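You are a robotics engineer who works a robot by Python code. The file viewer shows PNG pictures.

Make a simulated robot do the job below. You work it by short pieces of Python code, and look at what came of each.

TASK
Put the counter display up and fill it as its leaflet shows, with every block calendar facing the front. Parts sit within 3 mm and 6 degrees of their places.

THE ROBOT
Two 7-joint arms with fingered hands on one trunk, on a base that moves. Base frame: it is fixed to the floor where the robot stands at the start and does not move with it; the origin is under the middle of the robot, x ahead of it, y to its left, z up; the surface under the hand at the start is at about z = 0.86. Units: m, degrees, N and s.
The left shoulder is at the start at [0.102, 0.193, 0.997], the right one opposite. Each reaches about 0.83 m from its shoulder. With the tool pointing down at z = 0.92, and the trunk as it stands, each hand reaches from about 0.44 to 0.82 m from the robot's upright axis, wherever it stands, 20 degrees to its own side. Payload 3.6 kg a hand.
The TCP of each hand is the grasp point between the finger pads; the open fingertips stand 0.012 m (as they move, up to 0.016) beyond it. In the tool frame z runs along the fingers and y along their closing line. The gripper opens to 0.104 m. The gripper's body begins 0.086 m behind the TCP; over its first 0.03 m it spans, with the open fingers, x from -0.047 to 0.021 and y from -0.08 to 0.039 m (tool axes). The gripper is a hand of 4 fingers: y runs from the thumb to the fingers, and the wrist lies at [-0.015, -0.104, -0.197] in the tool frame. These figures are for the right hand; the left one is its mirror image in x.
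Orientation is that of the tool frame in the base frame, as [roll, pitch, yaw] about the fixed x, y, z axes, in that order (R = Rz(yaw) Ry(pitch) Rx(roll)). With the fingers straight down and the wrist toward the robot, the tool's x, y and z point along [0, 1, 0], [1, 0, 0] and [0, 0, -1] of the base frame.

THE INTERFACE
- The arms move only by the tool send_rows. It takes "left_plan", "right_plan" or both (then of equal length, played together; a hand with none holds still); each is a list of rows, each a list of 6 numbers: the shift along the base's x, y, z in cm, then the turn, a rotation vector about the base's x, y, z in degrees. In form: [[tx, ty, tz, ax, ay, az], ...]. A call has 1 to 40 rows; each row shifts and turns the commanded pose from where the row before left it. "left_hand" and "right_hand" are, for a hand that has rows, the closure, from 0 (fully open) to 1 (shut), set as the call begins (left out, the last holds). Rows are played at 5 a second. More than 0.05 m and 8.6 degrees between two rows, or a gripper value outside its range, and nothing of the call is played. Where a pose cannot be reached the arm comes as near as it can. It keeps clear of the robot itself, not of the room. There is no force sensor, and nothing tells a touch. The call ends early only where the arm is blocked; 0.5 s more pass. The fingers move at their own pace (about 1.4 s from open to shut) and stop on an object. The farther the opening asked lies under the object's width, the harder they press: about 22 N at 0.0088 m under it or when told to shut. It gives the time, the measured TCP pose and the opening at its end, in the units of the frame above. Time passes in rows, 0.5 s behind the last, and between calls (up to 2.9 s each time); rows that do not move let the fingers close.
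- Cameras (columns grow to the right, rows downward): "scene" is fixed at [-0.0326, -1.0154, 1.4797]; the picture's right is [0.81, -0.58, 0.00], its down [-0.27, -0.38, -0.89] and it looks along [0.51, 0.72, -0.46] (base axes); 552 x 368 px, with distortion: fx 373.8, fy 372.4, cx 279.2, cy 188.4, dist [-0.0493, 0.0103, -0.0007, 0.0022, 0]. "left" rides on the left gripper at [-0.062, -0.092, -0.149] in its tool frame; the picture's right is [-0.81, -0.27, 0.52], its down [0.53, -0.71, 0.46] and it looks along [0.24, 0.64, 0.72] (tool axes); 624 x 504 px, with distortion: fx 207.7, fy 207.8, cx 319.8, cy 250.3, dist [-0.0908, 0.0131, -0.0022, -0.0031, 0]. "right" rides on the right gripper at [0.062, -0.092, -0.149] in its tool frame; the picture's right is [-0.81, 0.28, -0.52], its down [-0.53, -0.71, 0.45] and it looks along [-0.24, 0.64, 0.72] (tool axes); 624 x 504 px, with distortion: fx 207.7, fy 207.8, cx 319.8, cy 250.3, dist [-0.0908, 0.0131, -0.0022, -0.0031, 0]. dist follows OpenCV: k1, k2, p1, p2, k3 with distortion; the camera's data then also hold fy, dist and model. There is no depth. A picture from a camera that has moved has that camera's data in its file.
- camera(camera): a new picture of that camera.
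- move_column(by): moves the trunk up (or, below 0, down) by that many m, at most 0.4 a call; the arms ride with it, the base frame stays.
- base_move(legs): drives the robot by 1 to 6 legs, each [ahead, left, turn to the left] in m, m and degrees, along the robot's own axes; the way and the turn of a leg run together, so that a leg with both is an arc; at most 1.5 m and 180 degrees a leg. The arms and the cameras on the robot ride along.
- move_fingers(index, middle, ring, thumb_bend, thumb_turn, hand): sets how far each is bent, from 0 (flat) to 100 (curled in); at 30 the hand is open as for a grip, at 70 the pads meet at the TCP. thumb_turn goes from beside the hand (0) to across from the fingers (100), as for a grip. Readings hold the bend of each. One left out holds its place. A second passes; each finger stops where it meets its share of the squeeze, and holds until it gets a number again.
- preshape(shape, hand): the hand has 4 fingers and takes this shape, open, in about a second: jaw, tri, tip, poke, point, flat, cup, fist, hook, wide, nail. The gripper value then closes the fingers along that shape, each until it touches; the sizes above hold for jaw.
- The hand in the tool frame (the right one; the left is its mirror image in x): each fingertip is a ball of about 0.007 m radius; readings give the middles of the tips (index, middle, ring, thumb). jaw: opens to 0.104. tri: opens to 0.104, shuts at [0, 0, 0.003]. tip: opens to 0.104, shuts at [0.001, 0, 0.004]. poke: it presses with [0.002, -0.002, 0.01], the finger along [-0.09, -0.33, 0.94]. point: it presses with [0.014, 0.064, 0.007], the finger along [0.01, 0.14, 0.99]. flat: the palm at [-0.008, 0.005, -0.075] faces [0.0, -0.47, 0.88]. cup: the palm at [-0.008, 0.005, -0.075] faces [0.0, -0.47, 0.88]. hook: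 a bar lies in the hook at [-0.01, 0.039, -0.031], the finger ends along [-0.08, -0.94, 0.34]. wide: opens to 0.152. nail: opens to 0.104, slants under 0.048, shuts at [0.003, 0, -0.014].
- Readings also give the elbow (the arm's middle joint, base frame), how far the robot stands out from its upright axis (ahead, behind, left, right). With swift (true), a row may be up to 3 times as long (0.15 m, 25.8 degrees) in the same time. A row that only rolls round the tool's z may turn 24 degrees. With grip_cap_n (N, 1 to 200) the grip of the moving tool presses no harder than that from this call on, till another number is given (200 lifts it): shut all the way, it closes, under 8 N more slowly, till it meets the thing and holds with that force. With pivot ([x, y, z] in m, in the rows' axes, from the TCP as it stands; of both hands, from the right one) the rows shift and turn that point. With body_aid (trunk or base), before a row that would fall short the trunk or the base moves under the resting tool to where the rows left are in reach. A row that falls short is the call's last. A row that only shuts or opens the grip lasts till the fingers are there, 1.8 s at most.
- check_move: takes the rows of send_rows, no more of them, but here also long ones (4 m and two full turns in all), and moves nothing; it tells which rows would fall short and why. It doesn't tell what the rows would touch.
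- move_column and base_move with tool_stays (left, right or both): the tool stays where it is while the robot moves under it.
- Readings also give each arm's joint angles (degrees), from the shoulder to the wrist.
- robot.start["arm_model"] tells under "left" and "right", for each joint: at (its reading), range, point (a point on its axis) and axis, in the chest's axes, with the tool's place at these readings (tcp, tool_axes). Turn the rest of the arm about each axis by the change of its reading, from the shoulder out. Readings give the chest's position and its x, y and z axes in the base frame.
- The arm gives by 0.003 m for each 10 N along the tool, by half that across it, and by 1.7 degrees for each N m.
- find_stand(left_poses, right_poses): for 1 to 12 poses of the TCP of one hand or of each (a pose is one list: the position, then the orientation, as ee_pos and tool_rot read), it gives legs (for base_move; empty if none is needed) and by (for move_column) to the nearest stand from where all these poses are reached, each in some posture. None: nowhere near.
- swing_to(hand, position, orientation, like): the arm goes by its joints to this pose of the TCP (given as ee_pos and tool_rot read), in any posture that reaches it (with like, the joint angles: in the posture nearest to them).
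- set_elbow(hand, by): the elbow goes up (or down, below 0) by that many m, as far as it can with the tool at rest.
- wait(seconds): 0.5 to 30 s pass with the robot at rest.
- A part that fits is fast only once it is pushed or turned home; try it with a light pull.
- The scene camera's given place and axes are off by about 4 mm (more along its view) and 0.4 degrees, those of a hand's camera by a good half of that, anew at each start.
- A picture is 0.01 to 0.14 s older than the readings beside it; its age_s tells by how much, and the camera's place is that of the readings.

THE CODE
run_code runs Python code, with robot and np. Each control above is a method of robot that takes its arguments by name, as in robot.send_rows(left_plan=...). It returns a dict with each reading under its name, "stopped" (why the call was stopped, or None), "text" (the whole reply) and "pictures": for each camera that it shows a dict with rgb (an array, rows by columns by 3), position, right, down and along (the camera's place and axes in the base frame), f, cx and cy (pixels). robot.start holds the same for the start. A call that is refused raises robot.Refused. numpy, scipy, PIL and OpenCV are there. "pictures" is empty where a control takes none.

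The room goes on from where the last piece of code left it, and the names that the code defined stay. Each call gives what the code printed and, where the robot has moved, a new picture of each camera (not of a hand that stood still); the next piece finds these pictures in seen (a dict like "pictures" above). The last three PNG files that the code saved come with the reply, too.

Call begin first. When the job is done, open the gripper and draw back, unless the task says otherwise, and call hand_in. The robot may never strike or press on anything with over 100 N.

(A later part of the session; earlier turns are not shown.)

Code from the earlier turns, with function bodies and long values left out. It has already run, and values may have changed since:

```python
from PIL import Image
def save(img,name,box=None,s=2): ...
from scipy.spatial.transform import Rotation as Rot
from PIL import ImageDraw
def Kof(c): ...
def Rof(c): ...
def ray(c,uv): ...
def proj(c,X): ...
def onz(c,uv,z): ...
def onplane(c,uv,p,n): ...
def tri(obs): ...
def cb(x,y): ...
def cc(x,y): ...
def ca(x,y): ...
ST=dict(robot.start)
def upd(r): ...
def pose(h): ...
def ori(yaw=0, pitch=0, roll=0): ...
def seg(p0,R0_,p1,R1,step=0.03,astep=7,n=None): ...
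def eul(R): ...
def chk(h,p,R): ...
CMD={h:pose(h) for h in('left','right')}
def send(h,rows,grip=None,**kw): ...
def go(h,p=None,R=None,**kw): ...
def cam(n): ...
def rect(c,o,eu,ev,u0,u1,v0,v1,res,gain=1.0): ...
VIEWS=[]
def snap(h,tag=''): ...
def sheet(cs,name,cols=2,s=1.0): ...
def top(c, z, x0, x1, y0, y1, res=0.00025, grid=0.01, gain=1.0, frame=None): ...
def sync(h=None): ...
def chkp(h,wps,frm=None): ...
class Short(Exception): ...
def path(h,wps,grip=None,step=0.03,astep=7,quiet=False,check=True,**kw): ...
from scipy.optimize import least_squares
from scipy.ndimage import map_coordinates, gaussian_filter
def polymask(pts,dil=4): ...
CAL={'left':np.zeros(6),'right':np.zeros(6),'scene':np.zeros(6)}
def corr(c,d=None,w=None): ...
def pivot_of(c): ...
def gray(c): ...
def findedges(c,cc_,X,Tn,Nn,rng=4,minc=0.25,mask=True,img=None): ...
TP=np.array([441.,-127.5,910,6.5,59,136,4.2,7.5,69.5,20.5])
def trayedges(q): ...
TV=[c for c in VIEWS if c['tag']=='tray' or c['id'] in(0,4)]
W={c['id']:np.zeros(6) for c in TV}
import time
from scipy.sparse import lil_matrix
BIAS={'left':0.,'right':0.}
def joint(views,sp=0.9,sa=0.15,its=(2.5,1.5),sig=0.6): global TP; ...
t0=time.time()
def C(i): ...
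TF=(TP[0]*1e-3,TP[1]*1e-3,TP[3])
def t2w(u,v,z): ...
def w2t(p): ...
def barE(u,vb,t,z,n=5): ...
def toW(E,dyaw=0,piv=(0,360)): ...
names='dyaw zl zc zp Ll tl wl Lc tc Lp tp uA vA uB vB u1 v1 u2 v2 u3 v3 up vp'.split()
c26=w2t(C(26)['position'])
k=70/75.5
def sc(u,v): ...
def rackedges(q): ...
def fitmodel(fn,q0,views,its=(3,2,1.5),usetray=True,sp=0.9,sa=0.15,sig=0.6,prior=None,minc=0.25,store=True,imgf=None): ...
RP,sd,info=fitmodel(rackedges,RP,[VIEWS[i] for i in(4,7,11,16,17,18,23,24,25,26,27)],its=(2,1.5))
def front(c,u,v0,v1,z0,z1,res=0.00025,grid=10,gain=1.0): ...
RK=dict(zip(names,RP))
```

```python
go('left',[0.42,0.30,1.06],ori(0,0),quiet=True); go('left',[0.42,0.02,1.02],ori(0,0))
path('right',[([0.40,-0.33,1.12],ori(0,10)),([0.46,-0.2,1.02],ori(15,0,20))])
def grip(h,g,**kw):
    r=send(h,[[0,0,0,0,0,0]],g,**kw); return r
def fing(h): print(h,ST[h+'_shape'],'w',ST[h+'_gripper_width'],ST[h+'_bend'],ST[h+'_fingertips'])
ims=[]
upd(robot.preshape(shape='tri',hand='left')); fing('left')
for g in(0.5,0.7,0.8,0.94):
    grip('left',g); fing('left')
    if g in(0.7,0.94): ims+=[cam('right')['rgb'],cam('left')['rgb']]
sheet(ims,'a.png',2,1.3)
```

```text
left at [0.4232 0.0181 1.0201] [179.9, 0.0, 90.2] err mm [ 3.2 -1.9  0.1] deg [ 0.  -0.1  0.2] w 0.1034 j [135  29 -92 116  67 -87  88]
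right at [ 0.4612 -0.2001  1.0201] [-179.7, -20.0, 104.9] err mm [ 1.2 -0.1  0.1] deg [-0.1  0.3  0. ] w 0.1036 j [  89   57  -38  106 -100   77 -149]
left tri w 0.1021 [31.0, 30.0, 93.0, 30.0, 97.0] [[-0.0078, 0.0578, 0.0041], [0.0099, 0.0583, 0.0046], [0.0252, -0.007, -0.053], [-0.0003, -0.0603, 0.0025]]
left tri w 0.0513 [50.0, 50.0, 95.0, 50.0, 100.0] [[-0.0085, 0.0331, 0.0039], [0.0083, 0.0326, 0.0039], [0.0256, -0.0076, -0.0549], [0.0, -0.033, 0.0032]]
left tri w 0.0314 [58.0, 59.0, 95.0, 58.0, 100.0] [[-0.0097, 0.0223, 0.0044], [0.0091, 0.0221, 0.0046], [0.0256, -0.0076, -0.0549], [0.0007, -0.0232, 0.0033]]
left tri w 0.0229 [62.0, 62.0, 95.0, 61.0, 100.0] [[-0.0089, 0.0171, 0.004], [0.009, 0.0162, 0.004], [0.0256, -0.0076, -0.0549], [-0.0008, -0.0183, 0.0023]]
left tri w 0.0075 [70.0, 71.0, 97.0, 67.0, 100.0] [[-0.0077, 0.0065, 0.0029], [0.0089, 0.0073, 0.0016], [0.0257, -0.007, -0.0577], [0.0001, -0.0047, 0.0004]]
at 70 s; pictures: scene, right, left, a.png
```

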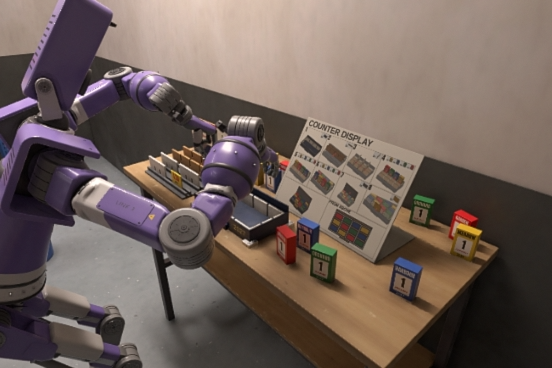

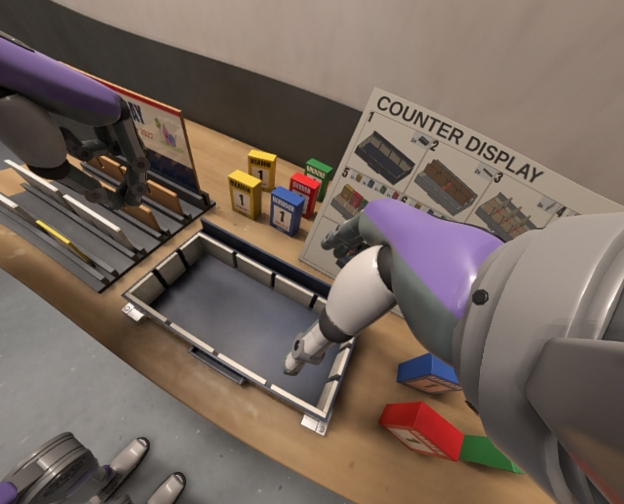

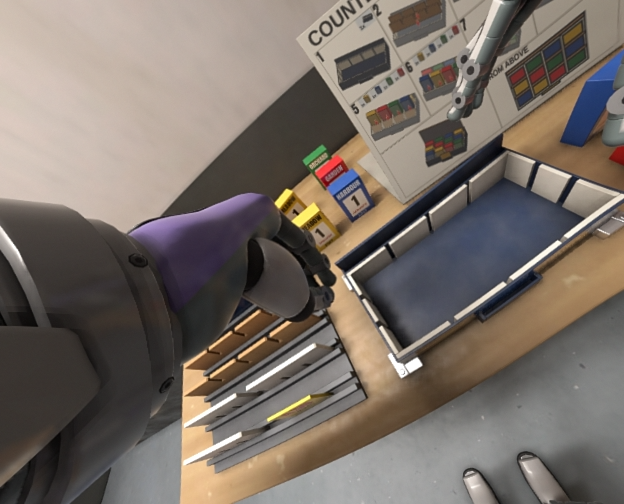

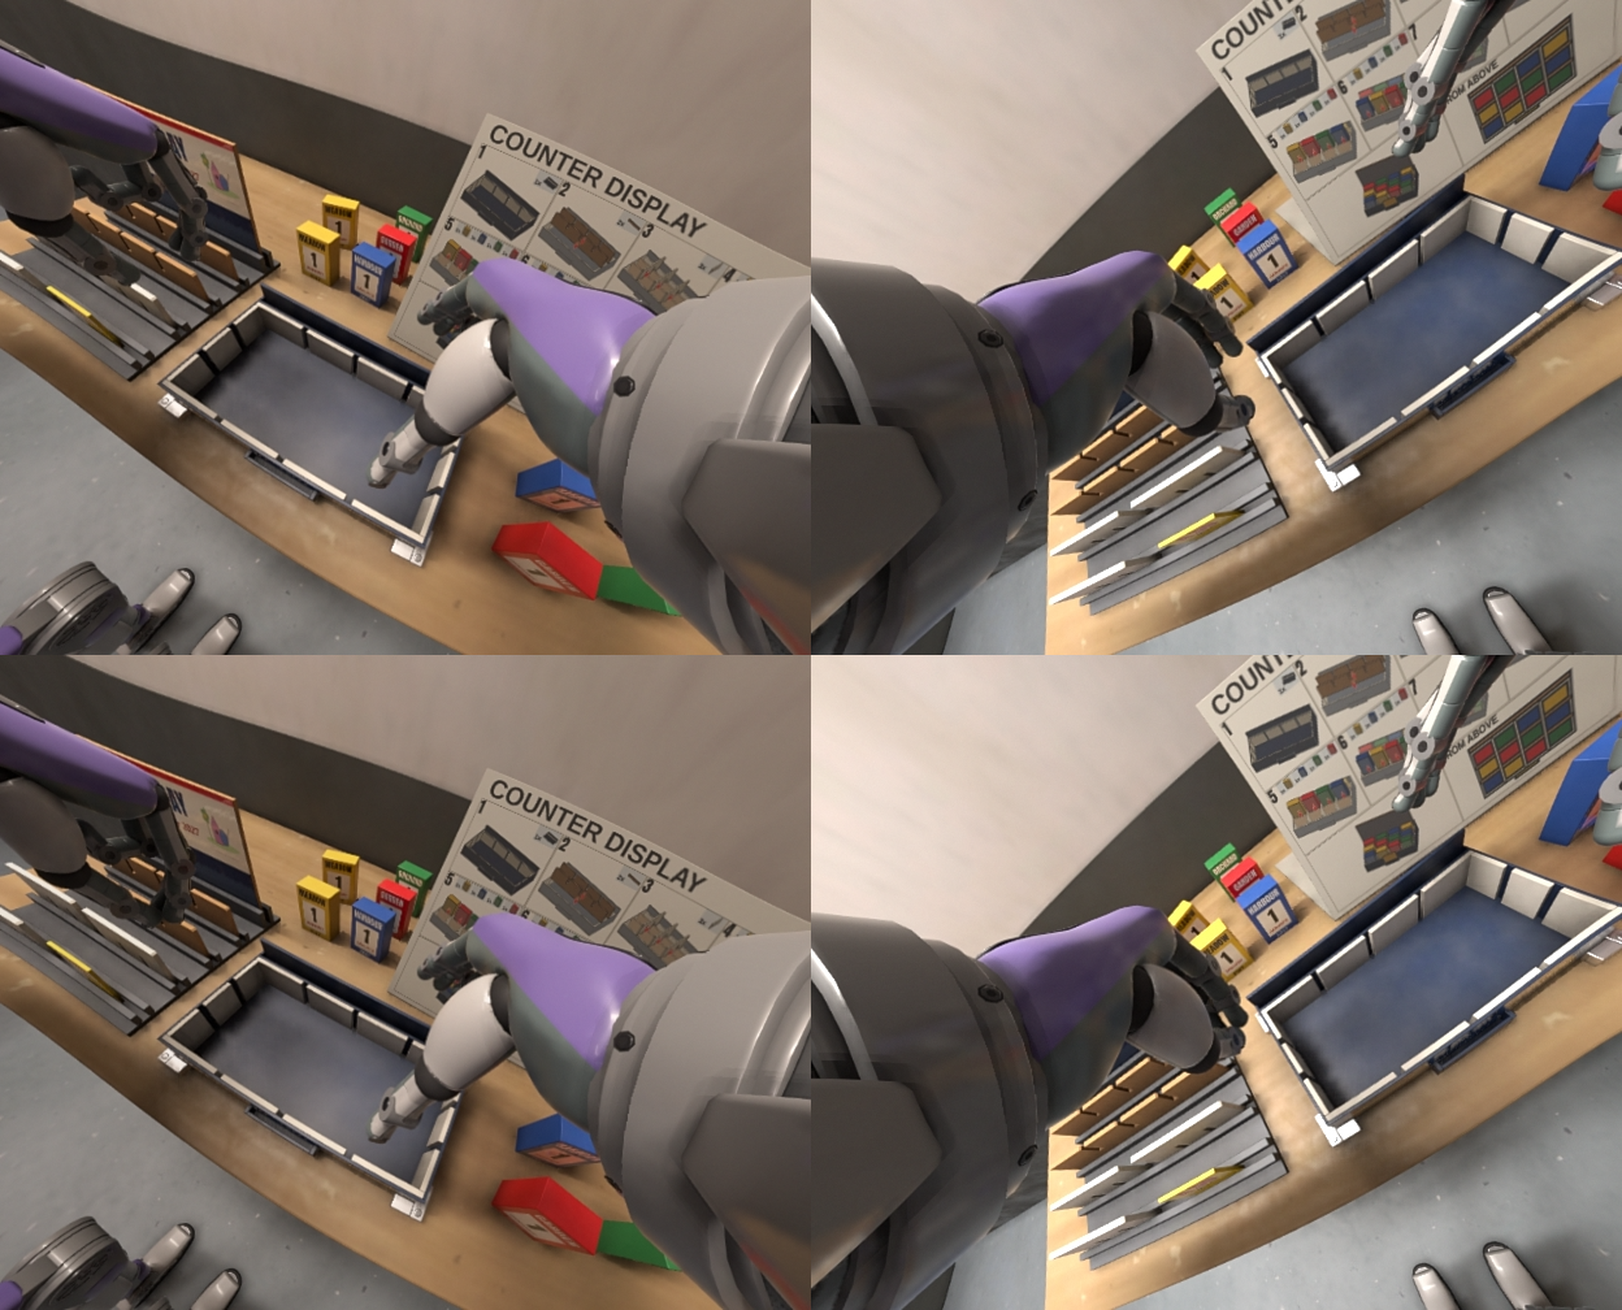

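```python
def predcam(h,p,R):
    c=VIEWS[17] if h=='left' else VIEWS[5]; c0=corr(c); Q=(R*c['Rt'].inv()).as_matrix()
    o=dict(c0); o['position']=np.array(p)+Q@(c0['position']-c['tcp'])
    for k in('right','down','along'): o[k]=Q@c0[k]
    return o
def toolside(c,h,xoff=0,res=0.00025,gain=1.6):
    p,R=pose(h); M=R.as_matrix()
    im=Image.fromarray(rect(c,p+M[:,0]*xoff,M[:,1],-M[:,2],-0.1,0.08,-0.03,0.11,res,gain)); d=ImageDraw.Draw(im)
    for y in range(-100,80,10):
        d.text(((y+100)/res*1e-3,2),str(y),fill=(0,255,0))
        for z in range(-30,110,10):
            a,b=(y+100)/res*1e-3,(110-z)/res*1e-3; d.ellipse([a-1,b-1,a+1,b+1],fill=(0,255,0))
    for z in range(-30,110,10): d.text((2,(110-z)/res*1e-3-5),str(z),fill=(0,255,0))
    return np.array(im)
go('left',[0.42,0.0,1.06],ori(0,0))
pr,Rr_=[0.53,-0.15,1.06],ori(20,0,50)
k=predcam('right',pr,Rr_); print(k['position'],proj(k,[[0.42,0,1.06],[0.42,0,1.15]]))
print(chkp('right',[(pr,Rr_)]))
```

```text
left at [ 0.4226 -0.0011  1.0609] [179.9, 0.1, 90.2] err mm [ 2.6 -1.1  0.9] deg [-0.1 -0.1  0.2] w 0.0074 j [138  25 -90 112  72 -89  87]
[ 0.4711 -0.2488  1.2032] [[157.002  318.1313]
 [ 76.9227 264.4049]]
every row is in reach
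at 71 s; pictures: scene, left
```

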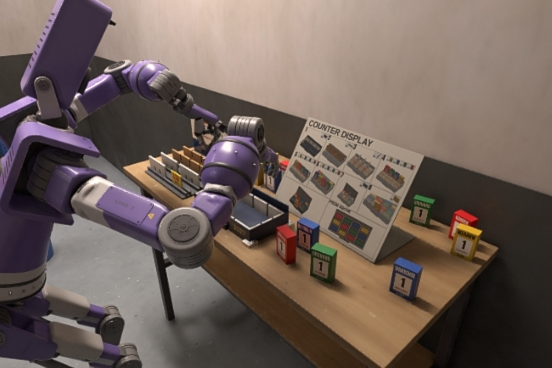

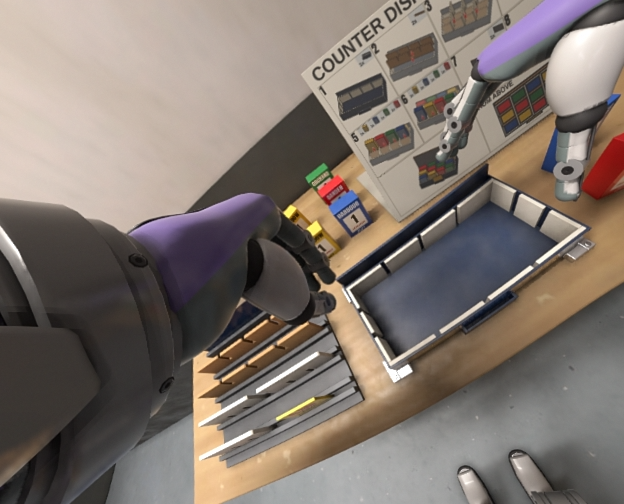

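```python
go('left',[0.42,0.0,1.15],ori(0,0))
go('right',[0.50,-0.11,1.05],ori(15,0,65))
ims=[]
for g in(0.9,0.75,0.6,0.45):
    grip('left',g); fing('left'); c=snap('right','fing'); ims.append(toolside(C(c),'left'))
sheet(ims,'a.png',2,1)
```

```text
left at [ 0.4217 -0.0028  1.1506] [179.9, 0.1, 90.1] err mm [ 1.7 -2.8  0.6] deg [-0.1 -0.1  0.1] w 0.0074 j [146  23 -83 102  81 -95  78]
right at [ 0.5001 -0.1103  1.0499] [-179.6, -65.2, 104.6] err mm [ 0.1 -0.3 -0.1] deg [ 0.2  0.2 -0. ] w 0.1036 j [  79   43  -29   89  -76   62 -150]
left tri w 0.008 [66.0, 66.0, 95.0, 68.0, 100.0] [[-0.0089, 0.0122, 0.0041], [0.0094, 0.0123, 0.004], [0.025, -0.0074, -0.0552], [0.0011, -0.0132, 0.0026]]
left tri w 0.0228 [60.0, 60.0, 95.0, 61.0, 100.0] [[-0.0084, 0.0196, 0.0037], [0.0081, 0.0209, 0.0043], [0.025, -0.0074, -0.0552], [0.0003, -0.0206, 0.0032]]
left tri w 0.0388 [54.0, 54.0, 95.0, 56.0, 100.0] [[-0.0095, 0.0279, 0.0036], [0.0091, 0.0288, 0.0036], [0.025, -0.0074, -0.0552], [0.0006, -0.0286, 0.0024]]
left tri w 0.0577 [48.0, 48.0, 95.0, 47.0, 100.0] [[-0.0078, 0.0359, 0.0039], [0.0097, 0.0355, 0.0046], [0.025, -0.0074, -0.0552], [0.0004, -0.0363, 0.0023]]
at 77 s; pictures: scene, right, left, a.png
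```

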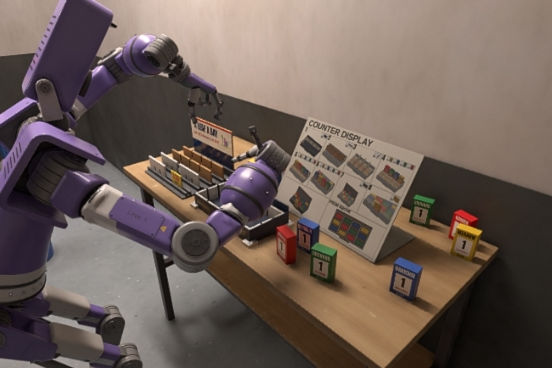

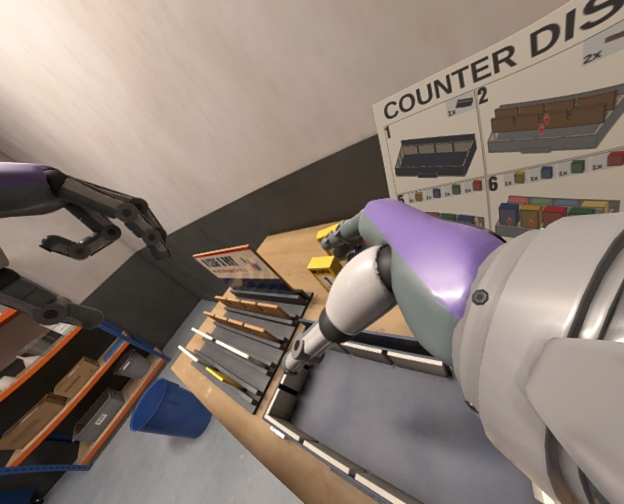

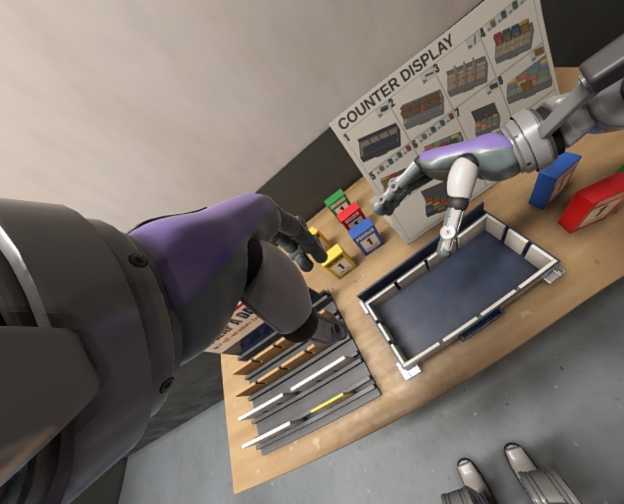

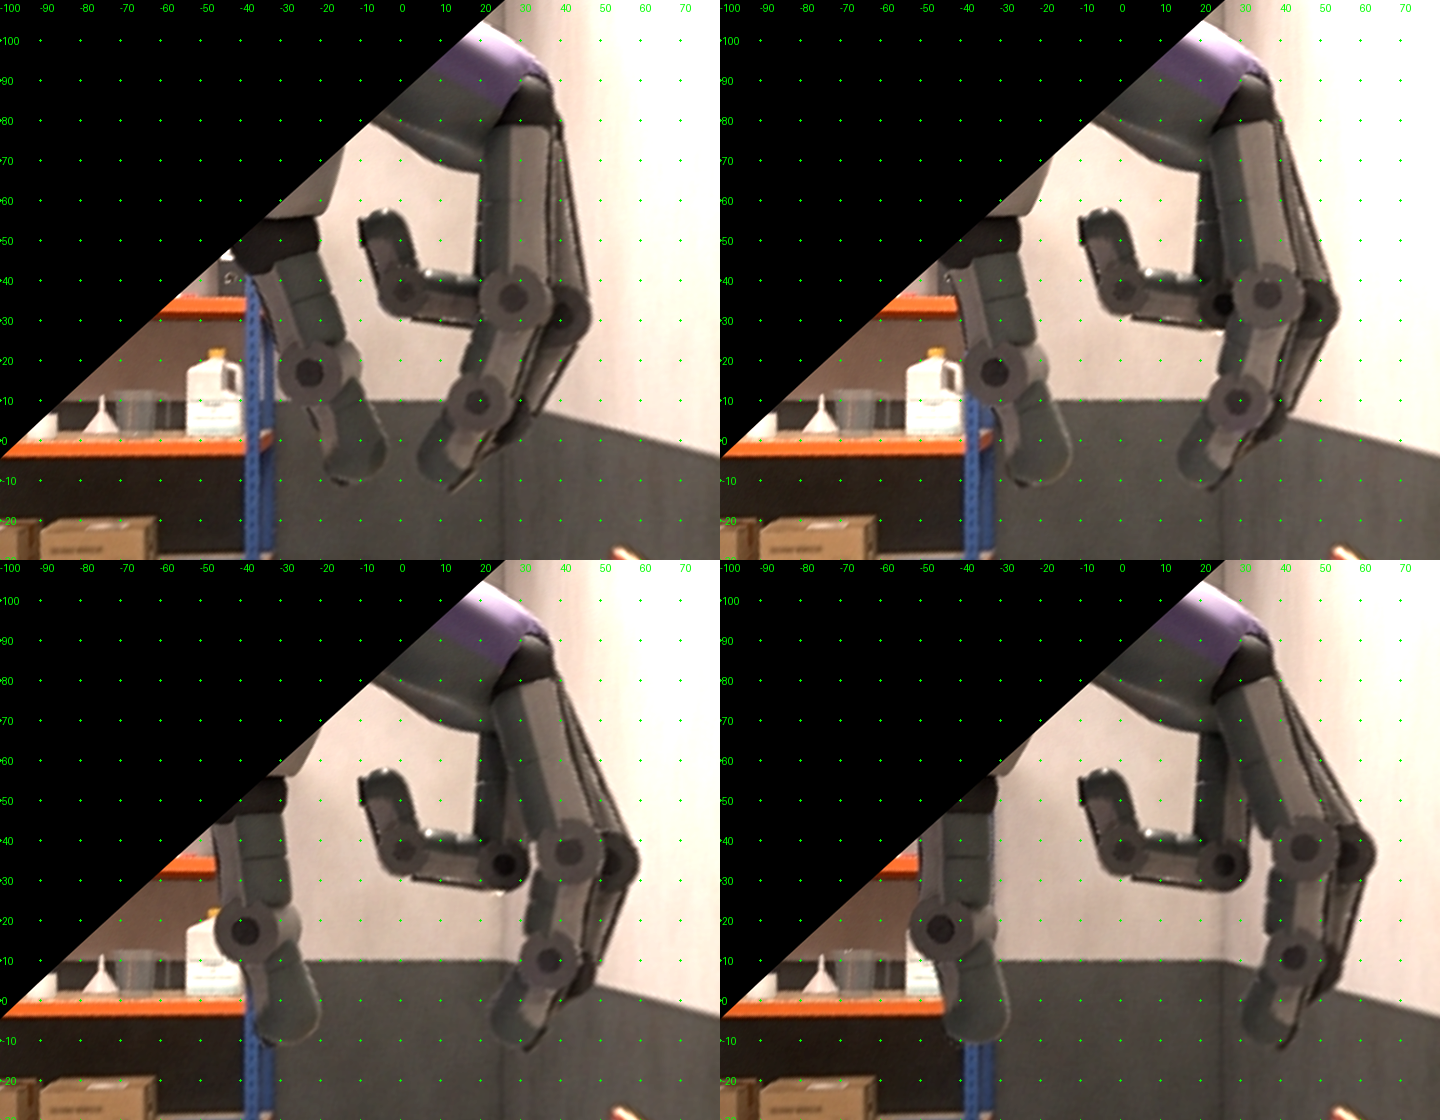

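```python
def servo(h,tol=0.7,atol=0.25,n=3,quiet=False):
    p,R=CMD[h]
    for i in range(n):
        pm,Rm=pose(h); e=p-pm; ea=(R*Rm.inv()).as_rotvec(degrees=True)
        if np.linalg.norm(e)*1e3<tol and np.linalg.norm(ea)<atol: break
        g=0.8
        send(h,[[float(v) for v in list(e*100*g)+list(ea*g)]])
    pm,Rm=pose(h)
    if not quiet: print(' servo',h,i,'tray uvz',np.round(w2t(pm),1),'err',np.round((pm-p)*1e3,1),np.round((Rm*R.inv()).as_rotvec(degrees=True),2))
def tori(yaw=0,pitch=0,roll=0): return ori(TP[3]+yaw,pitch,roll)
path('right',[([0.48,-0.25,1.08],ori(15,0,30)),([0.50,-0.36,1.05],ori(10,0,10))])
grip('left',0.78)
PIT=4.5
path('left',[(t2w(0,200,1080),tori(0,PIT)),(t2w(RK['uB'],RK['vB']-18,1000),),(t2w(RK['uB'],RK['vB']-18,950),)]); servo('left'); fing('left')
c=snap('left','pre')
Image.fromarray(top(C(c),0.9272,-0.03,0.13,0.20,0.52,frame=TF)).save('a.png')
```

```text
right at [ 0.5012 -0.359   1.0494] [-179.8, -10.0, 99.9] err mm [ 1.2  1.  -0.6] deg [-0.   0.2 -0.1] w 0.1036 j [  97   62  -37   85 -100   83 -171]
left at [0.453  0.2156 0.9517] [175.5, -0.1, 96.6] err mm [ 2.1 -1.4  1.7] deg [0.1 0.  0. ] w 0.0216 j [128  62 -99 123  52 -72  76]
 servo left 2 tray uvz [ 45.8 342.4 949.4] err [ 0.2  0.5 -0.6] [0.1  0.01 0.11]
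left tri w 0.0216 [61.0, 61.0, 95.0, 62.0, 100.0] [[-0.0083, 0.0188, 0.0041], [0.0091, 0.018, 0.0033], [0.0248, -0.0066, -0.0554], [0.0, -0.0196, 0.0026]]
at 85 s; pictures: scene, right, left, a.png
```

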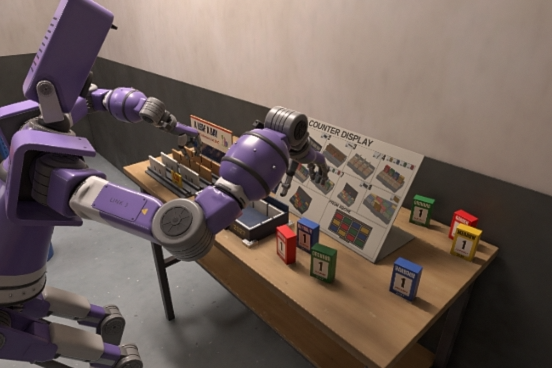

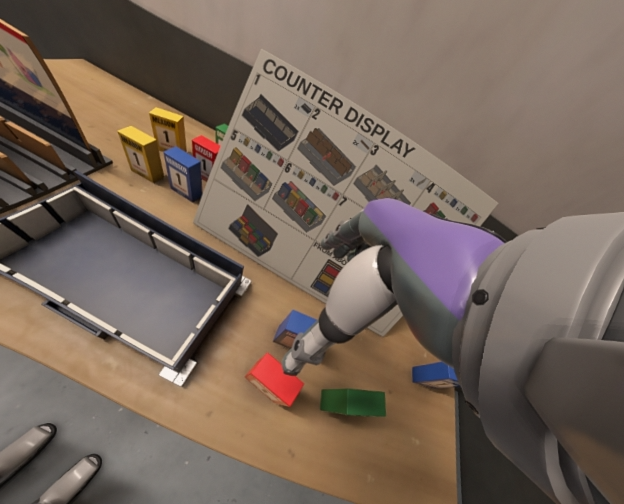

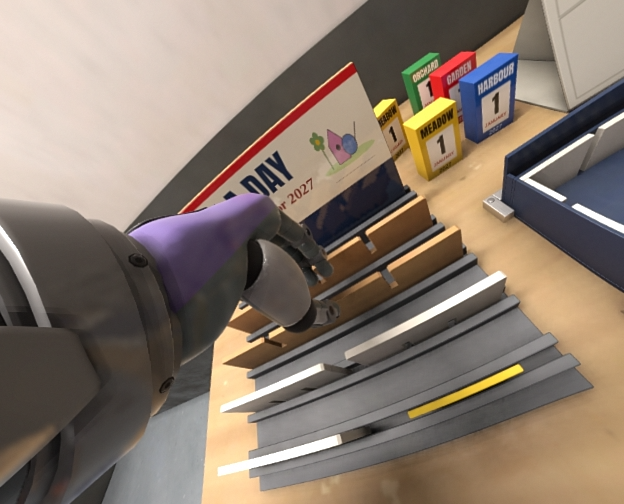

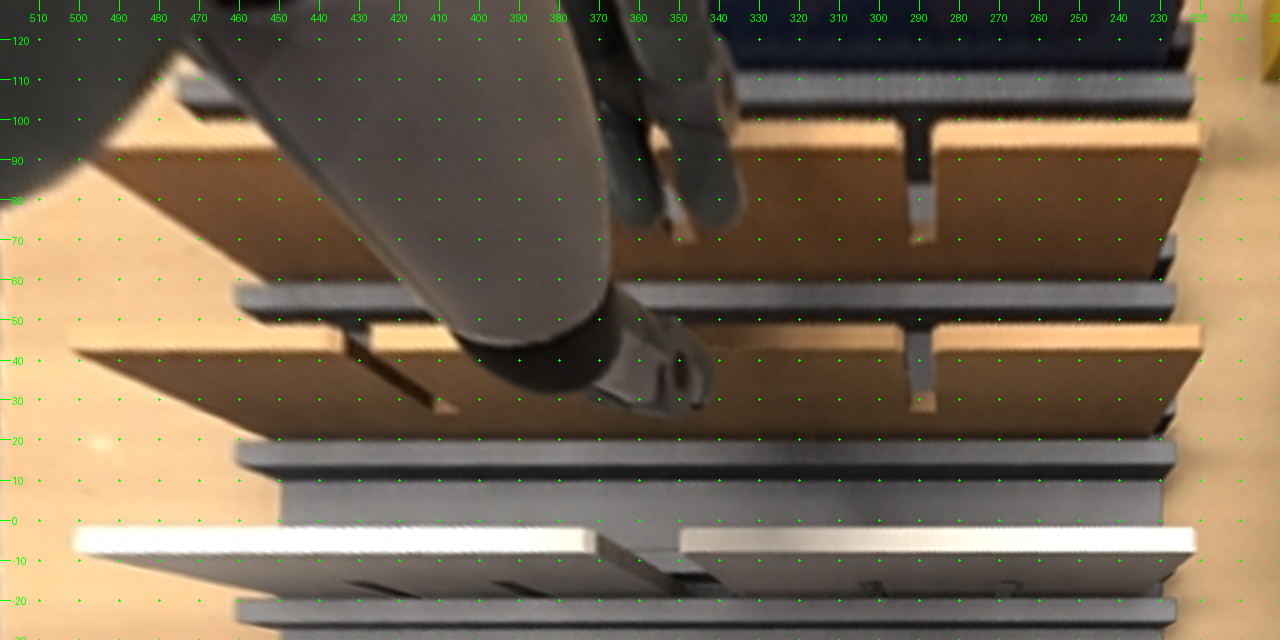

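```python
go('left',t2w(RK['uB'],RK['vB']-18,918),step=0.01); servo('left')
grip('left',1.0,grip_cap_n=15); fing('left')
c0=snap('left','gripB')
go('left',t2w(RK['uB'],RK['vB']-18,940),step=0.005); fing('left')
go('left',t2w(RK['uB'],RK['vB']-18,1000),step=0.015); fing('left')
c1=snap('left','heldB')
sheet([c0,c1],'a.png',2,1.4)
```

```text
left at [0.4506 0.218  0.9168] [175.5, -0.2, 96.8] err mm [-0.3  1.  -1.2] deg [0.2 0.  0.2] w 0.0216 j [ 123   62 -100  123   46  -70   78]
 servo left 2 tray uvz [ 43.5 341.3 918.5] err [-2.  -0.9  0.5] [ 0.12 -0.19  0.11]
left tri w 0.0018 [70.0, 70.0, 98.0, 68.0, 100.0] [[-0.0096, 0.0061, 0.0039], [0.0086, 0.0056, 0.0038], [0.0249, -0.0066, -0.0599], [-0.0003, -0.0089, 0.002]]
left at [0.4503 0.2164 0.9389] [175.3, -0.1, 96.7] err mm [-0.6 -0.6 -1.1] deg [ 0.1 -0.2  0.1] w 0.0015 j [ 128   62 -101  124   50  -72   77]
left tri w 0.0015 [70.0, 70.0, 100.0, 68.0, 100.0] [[-0.0096, 0.0061, 0.0039], [0.0087, 0.007, 0.0035], [0.0241, -0.0045, -0.0661], [-0.0015, -0.01, 0.0017]]
left at [0.4512 0.2178 0.9999] [175.3, -0.1, 96.7] err mm [ 0.3  0.8 -0.1] deg [ 0.1 -0.2  0.1] w 0.0015 j [133  62 -95 123  59 -77  71]
left tri w 0.0015 [70.0, 70.0, 100.0, 68.0, 100.0] [[-0.0096, 0.0061, 0.0039], [0.0087, 0.007, 0.0035], [0.0241, -0.0045, -0.0661], [-0.0015, -0.01, 0.0017]]
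at 92 s; pictures: scene, left, a.png
```

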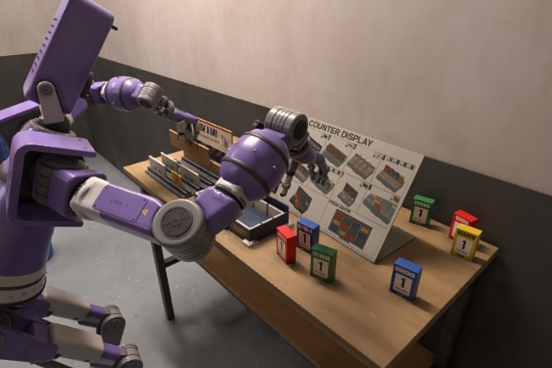

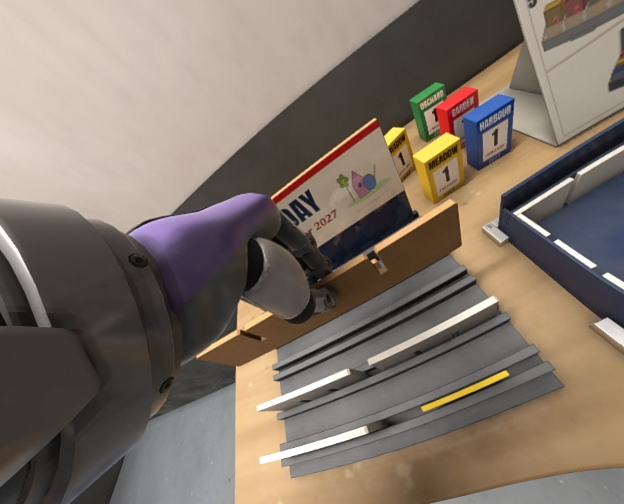

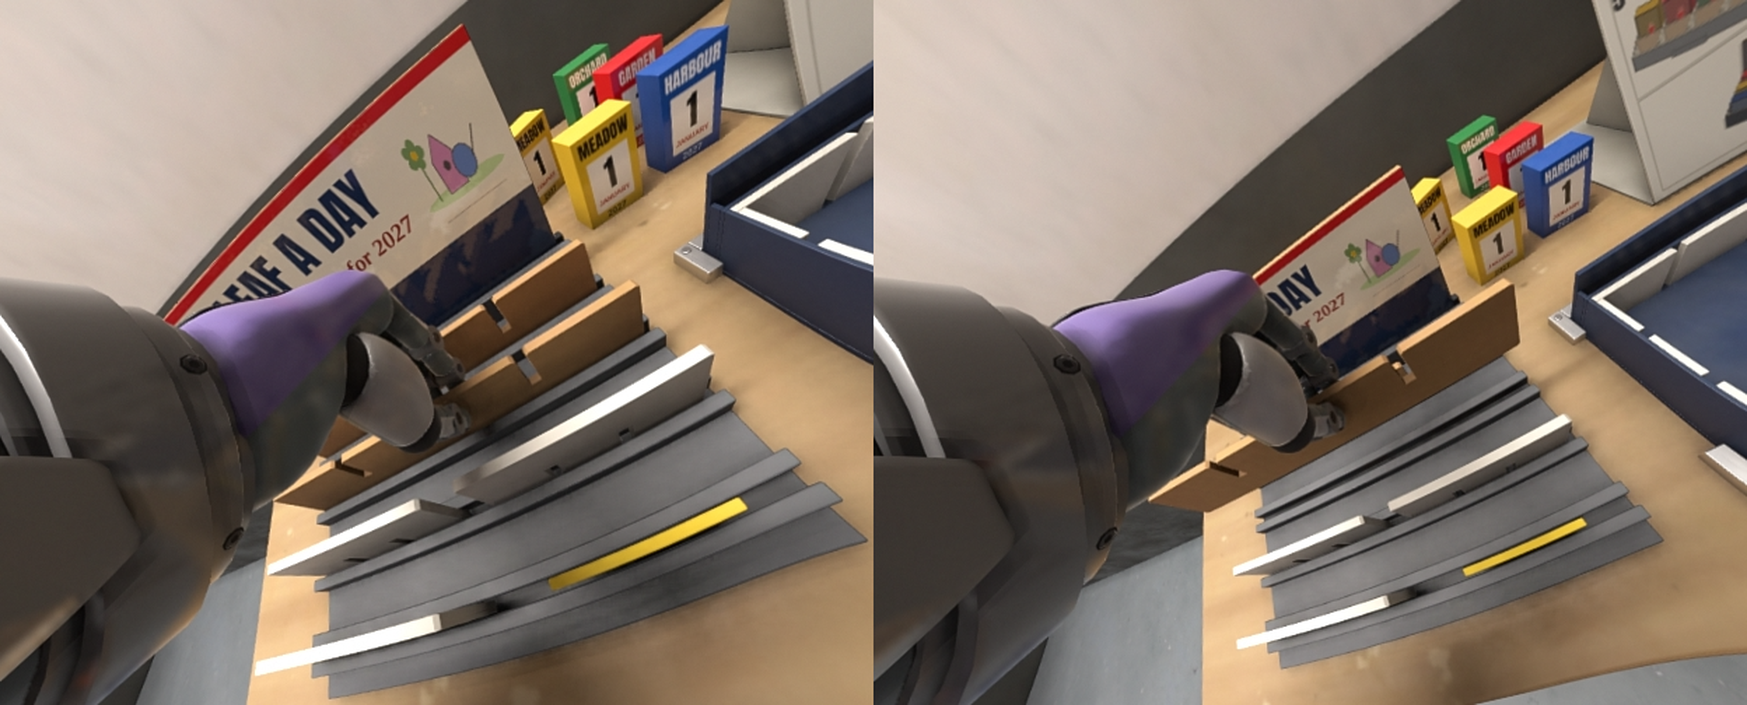

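```python
path('left',[(t2w(21,-18,1000),None,0.025),(t2w(21,-18,980),None,0.01)])
go('right',[0.54,-0.31,1.02],ori(10,0,10))
cl=snap('left','ins'); cr=snap('right','ins')
save(cl['rgb'],'a.png',(150,130,560,450),3.5); save(cr['rgb'],'b.png',(0,100,420,450),3.5)
```

```text
left at [ 0.4676 -0.1434  0.9784] [175.3, -0.2, 96.7] err mm [-0.2  0.  -1.6] deg [ 0.2 -0.2  0.1] w 0.0006 j [129  -4 -93  84  57 -90  95]
right at [ 0.5411 -0.3078  1.0194] [-179.7, -10.1, 99.9] err mm [ 1.1  2.2 -0.6] deg [ 0.   0.3 -0. ] w 0.1036 j [  99   53  -43   82 -106   79 -168]
at 97 s; pictures: scene, right, left, a.png, b.png
```

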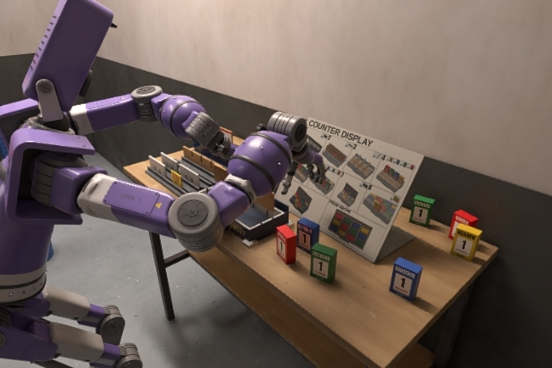

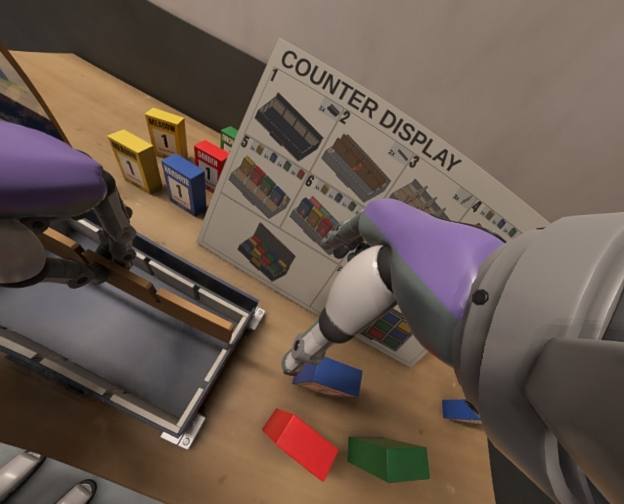

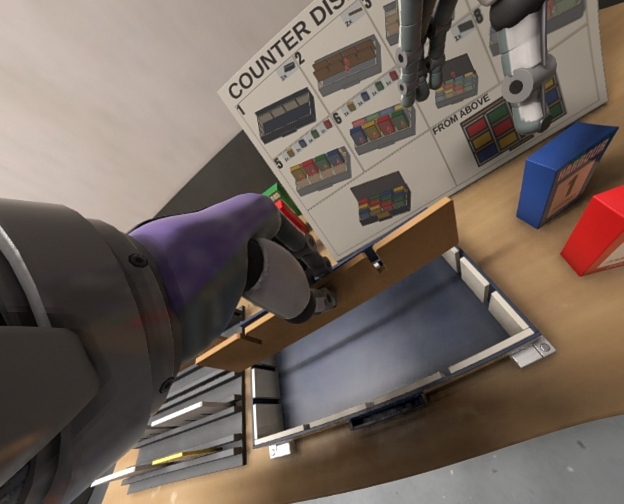

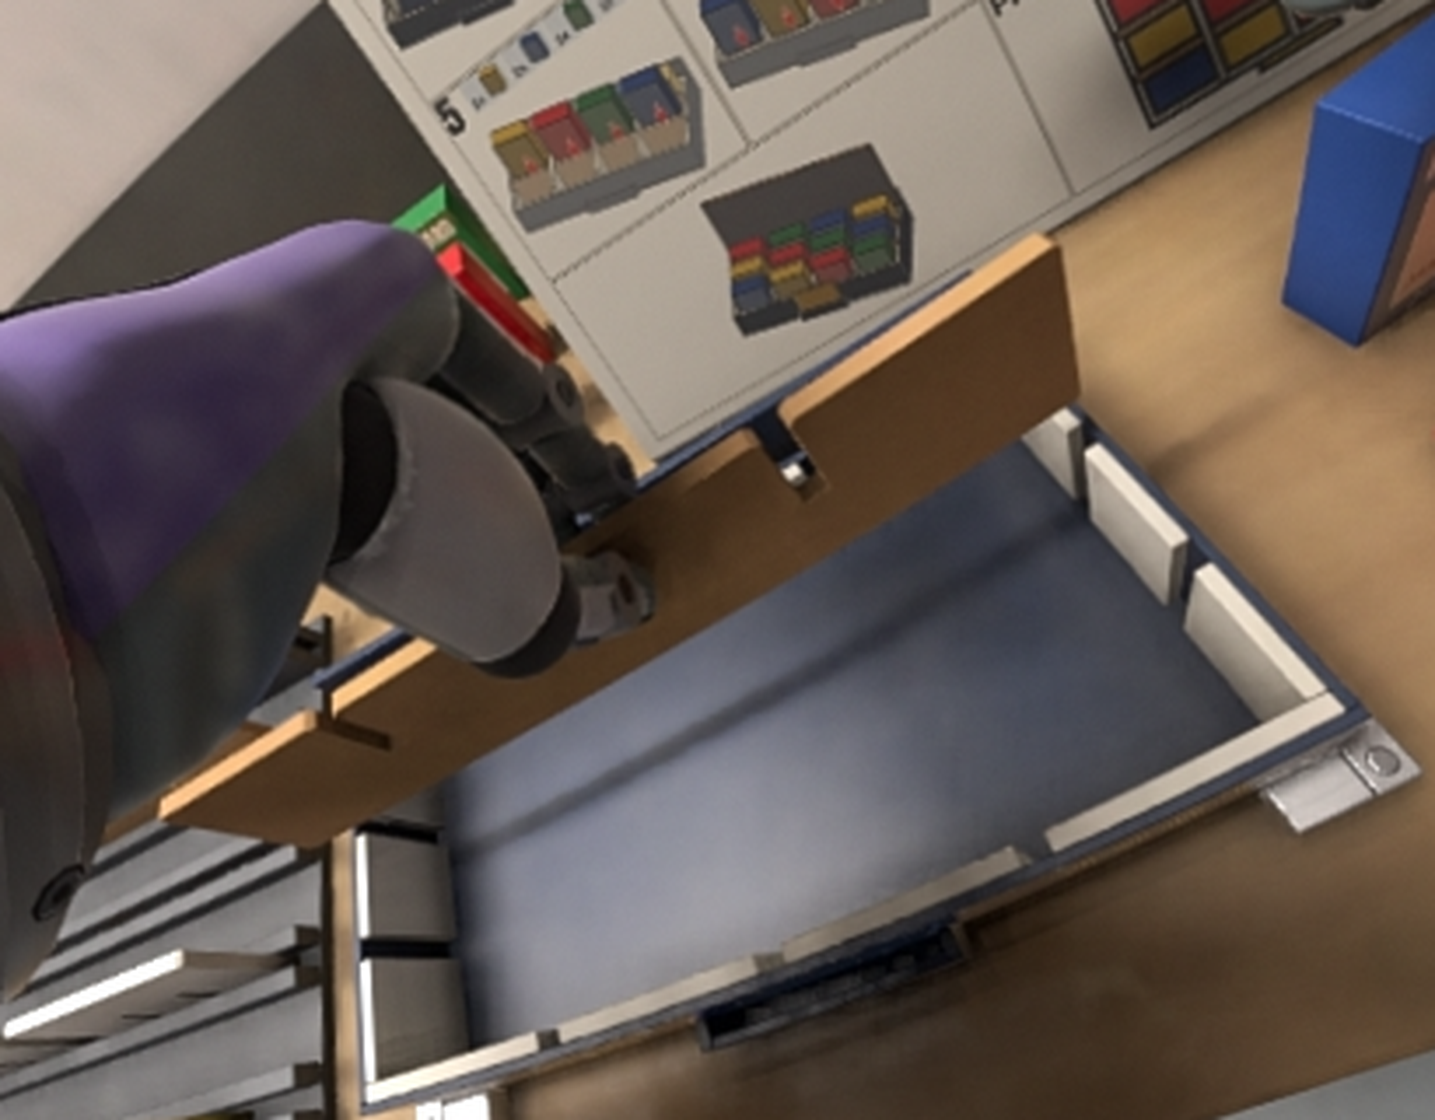

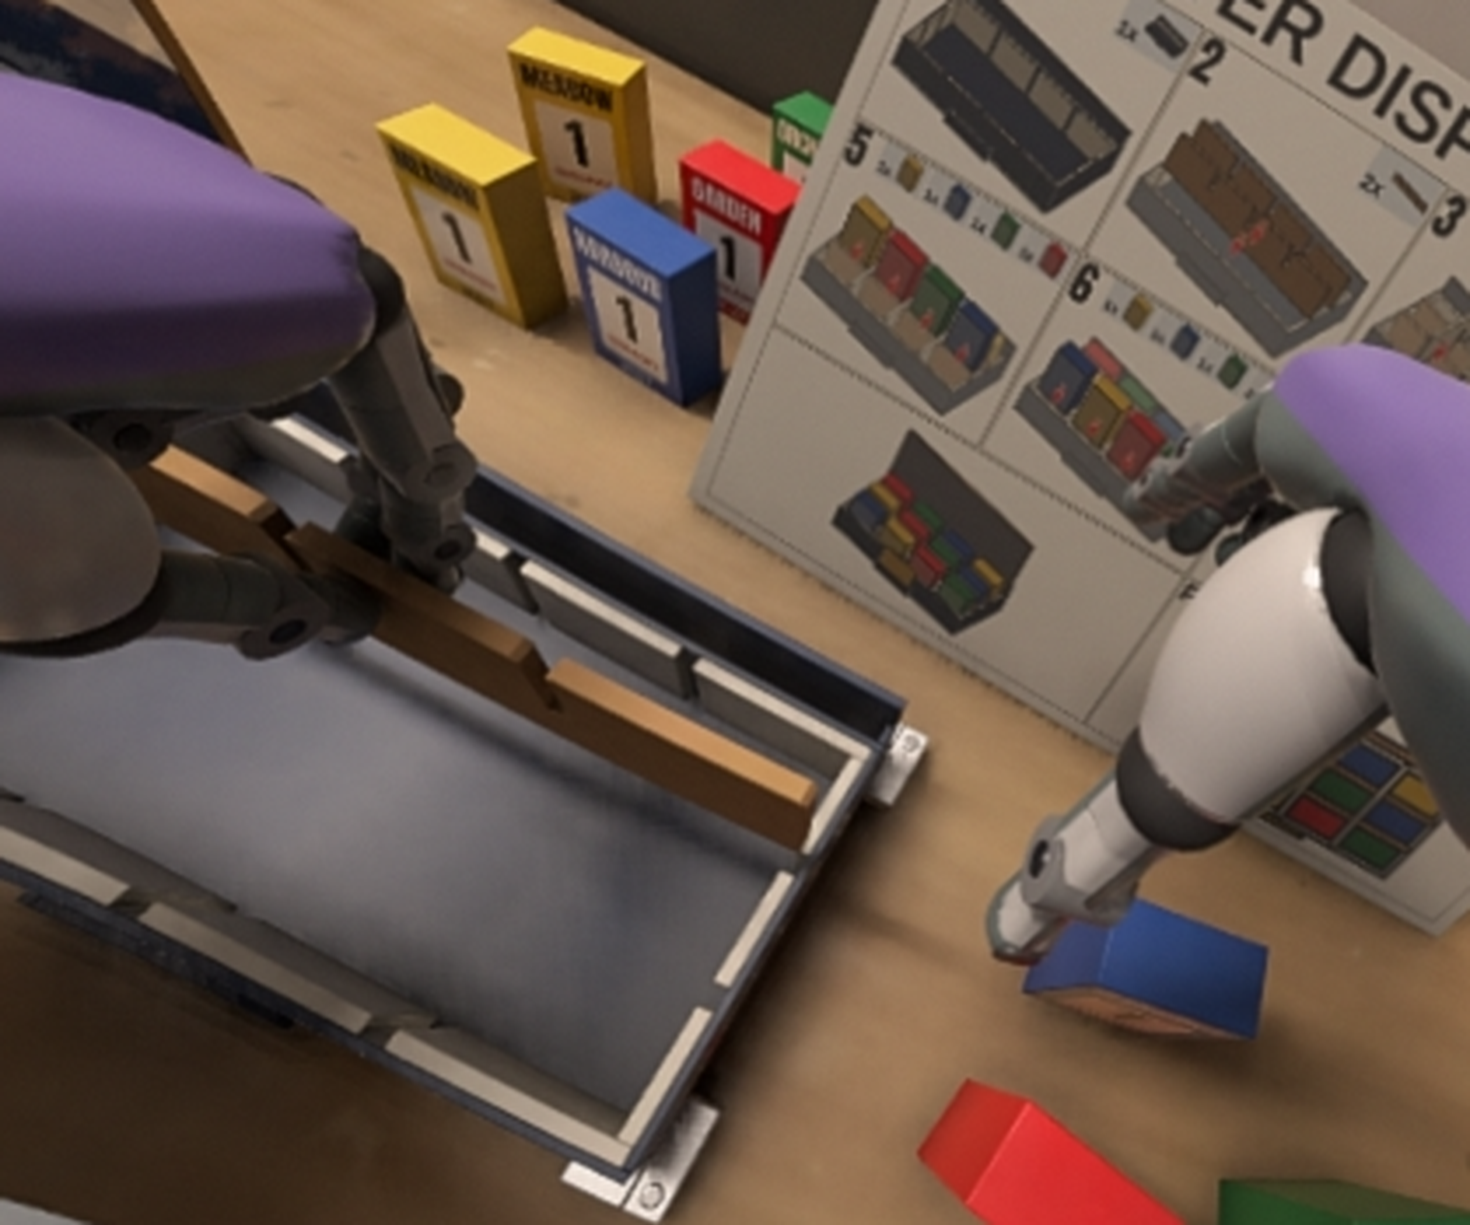

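```python
from scipy.ndimage import gaussian_filter1d
def gray(c):
    if 'g1' not in c: c['g1']=gaussian_filter((c['rgb'].astype(float)/255).mean(2),0.5)
    return c['g1']
_fe=findedges
def findedges(c,cc_,X,Tn,Nn,rng=4,minc=0.12,mask=True,img=None): return _fe(c,cc_,X,Tn,Nn,rng,min(minc,0.12),mask,img)
joint(TV,its=(1.5,1.5))
RP,sd,info=fitmodel(rackedges,RP,[VIEWS[i] for i in(4,7,11,16,17,18,23,24,25,26,27)],its=(2,1.5))
print({n:round(float(a),2) for n,a in zip(names,RP)})
```

```text
TP [ 444.8873 -127.9827  910.3436    6.6059   60.338   137.2247    4.3529    7.911    69.9804   21.011 ] 
sd [0.3912 0.4159 0.9071 0.115  0.1459 0.3179 0.0808 0.0997 0.1658 0.0669]
L [-0.3063  0.611   3.179  -0.2301  0.0822 -0.1014] [0.6398 0.6807 0.8321 0.0822 0.0844 0.0907]
R [ 0.7288 -2.7611  0.1817  0.0304  0.1721  0.0005] [0.8159 0.7161 0.8831 0.0959 0.0911 0.0999]
{'left': np.float64(0.2713510734691655), 'right': np.float64(0.24538155021308786)} 109.60441621430196
0 right 185 [-0.13 -0.66 -0.04 -0.04  0.02 -0.02]
4 left 101 [-0.06 -0.35 -0.06 -0.01 -0.   -0.07]
5 right 154 [ 0.92 -0.99  0.81 -0.11 -0.13 -0.11]
6 right 168 [-0.11 -0.23  0.36 -0.05  0.01  0.03]
7 right 168 [ 0.18  0.19 -0.44 -0.01 -0.   -0.21]
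8 right 190 [-0.47 -0.91  1.27 -0.13  0.14  0.3 ]
9 right 118 [-0.32  1.45 -2.79  0.08  0.04 -0.01]
10 right 158 [ 0.54  0.75  0.65 -0.02 -0.05 -0.03]
11 right 176 [ 0.28  0.22 -0.5   0.09 -0.08  0.04]
12 right 196 [ 0.13  0.06  0.34  0.02 -0.   -0.02]
13 left 119 [ 0.23  0.47  1.05  0.01 -0.01 -0.03]
14 left 192 [-0.12 -0.25  1.64 -0.04  0.12 -0.41]
15 left 119 [ 0.18 -0.04  1.02 -0.07 -0.05  0.  ]
16 left 195 [-0.51  0.9  -0.61  0.06 -0.03  0.06]
17 left 169 [-0.47  0.63  1.35  0.03  0.04 -0.04]
18 left 175 [ 0.47 -0.05  0.03  0.03 -0.   -0.05]
19 left 175 [ 0.66 -0.07  0.04  0.02 -0.02  0.11]
20 left 149 [ 0.06 -0.82 -0.38 -0.05 -0.    0.46]
21 left 119 [-1.05  0.52  0.17  0.01  0.04 -0.06]
22 left 133 [-1.17 -0.44 -3.47  0.14  0.08  0.13]
23 left 164 [-0.03 -0.23 -0.16  0.01 -0.02 -0.11]
24 left 173 [ 0.77 -0.14 -0.26 -0.01  0.   -0.04]
{'dyaw': 0.03, 'zl': 926.9, 'zc': 926.99, 'zp': 928.12, 'Ll': 283.55, 'tl': 6.19, 'wl': 7.17, 'Lc': 128.97, 'tc': 6.09, 'Lp': 69.79, 'tp': 3.84, 'uA': 95.9, 'vA': 360.0, 'uB': 45.63, 'vB': 359.93, 'u1': -4.81, 'v1': 284.96, 'u2': -4.82, 'v2': 434.92, 'u3': -55.15, 'v3': 434.73, 'up': -55.24, 'vp': 284.98}
at 97 s; pictures: none, as the robot has not moved
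```

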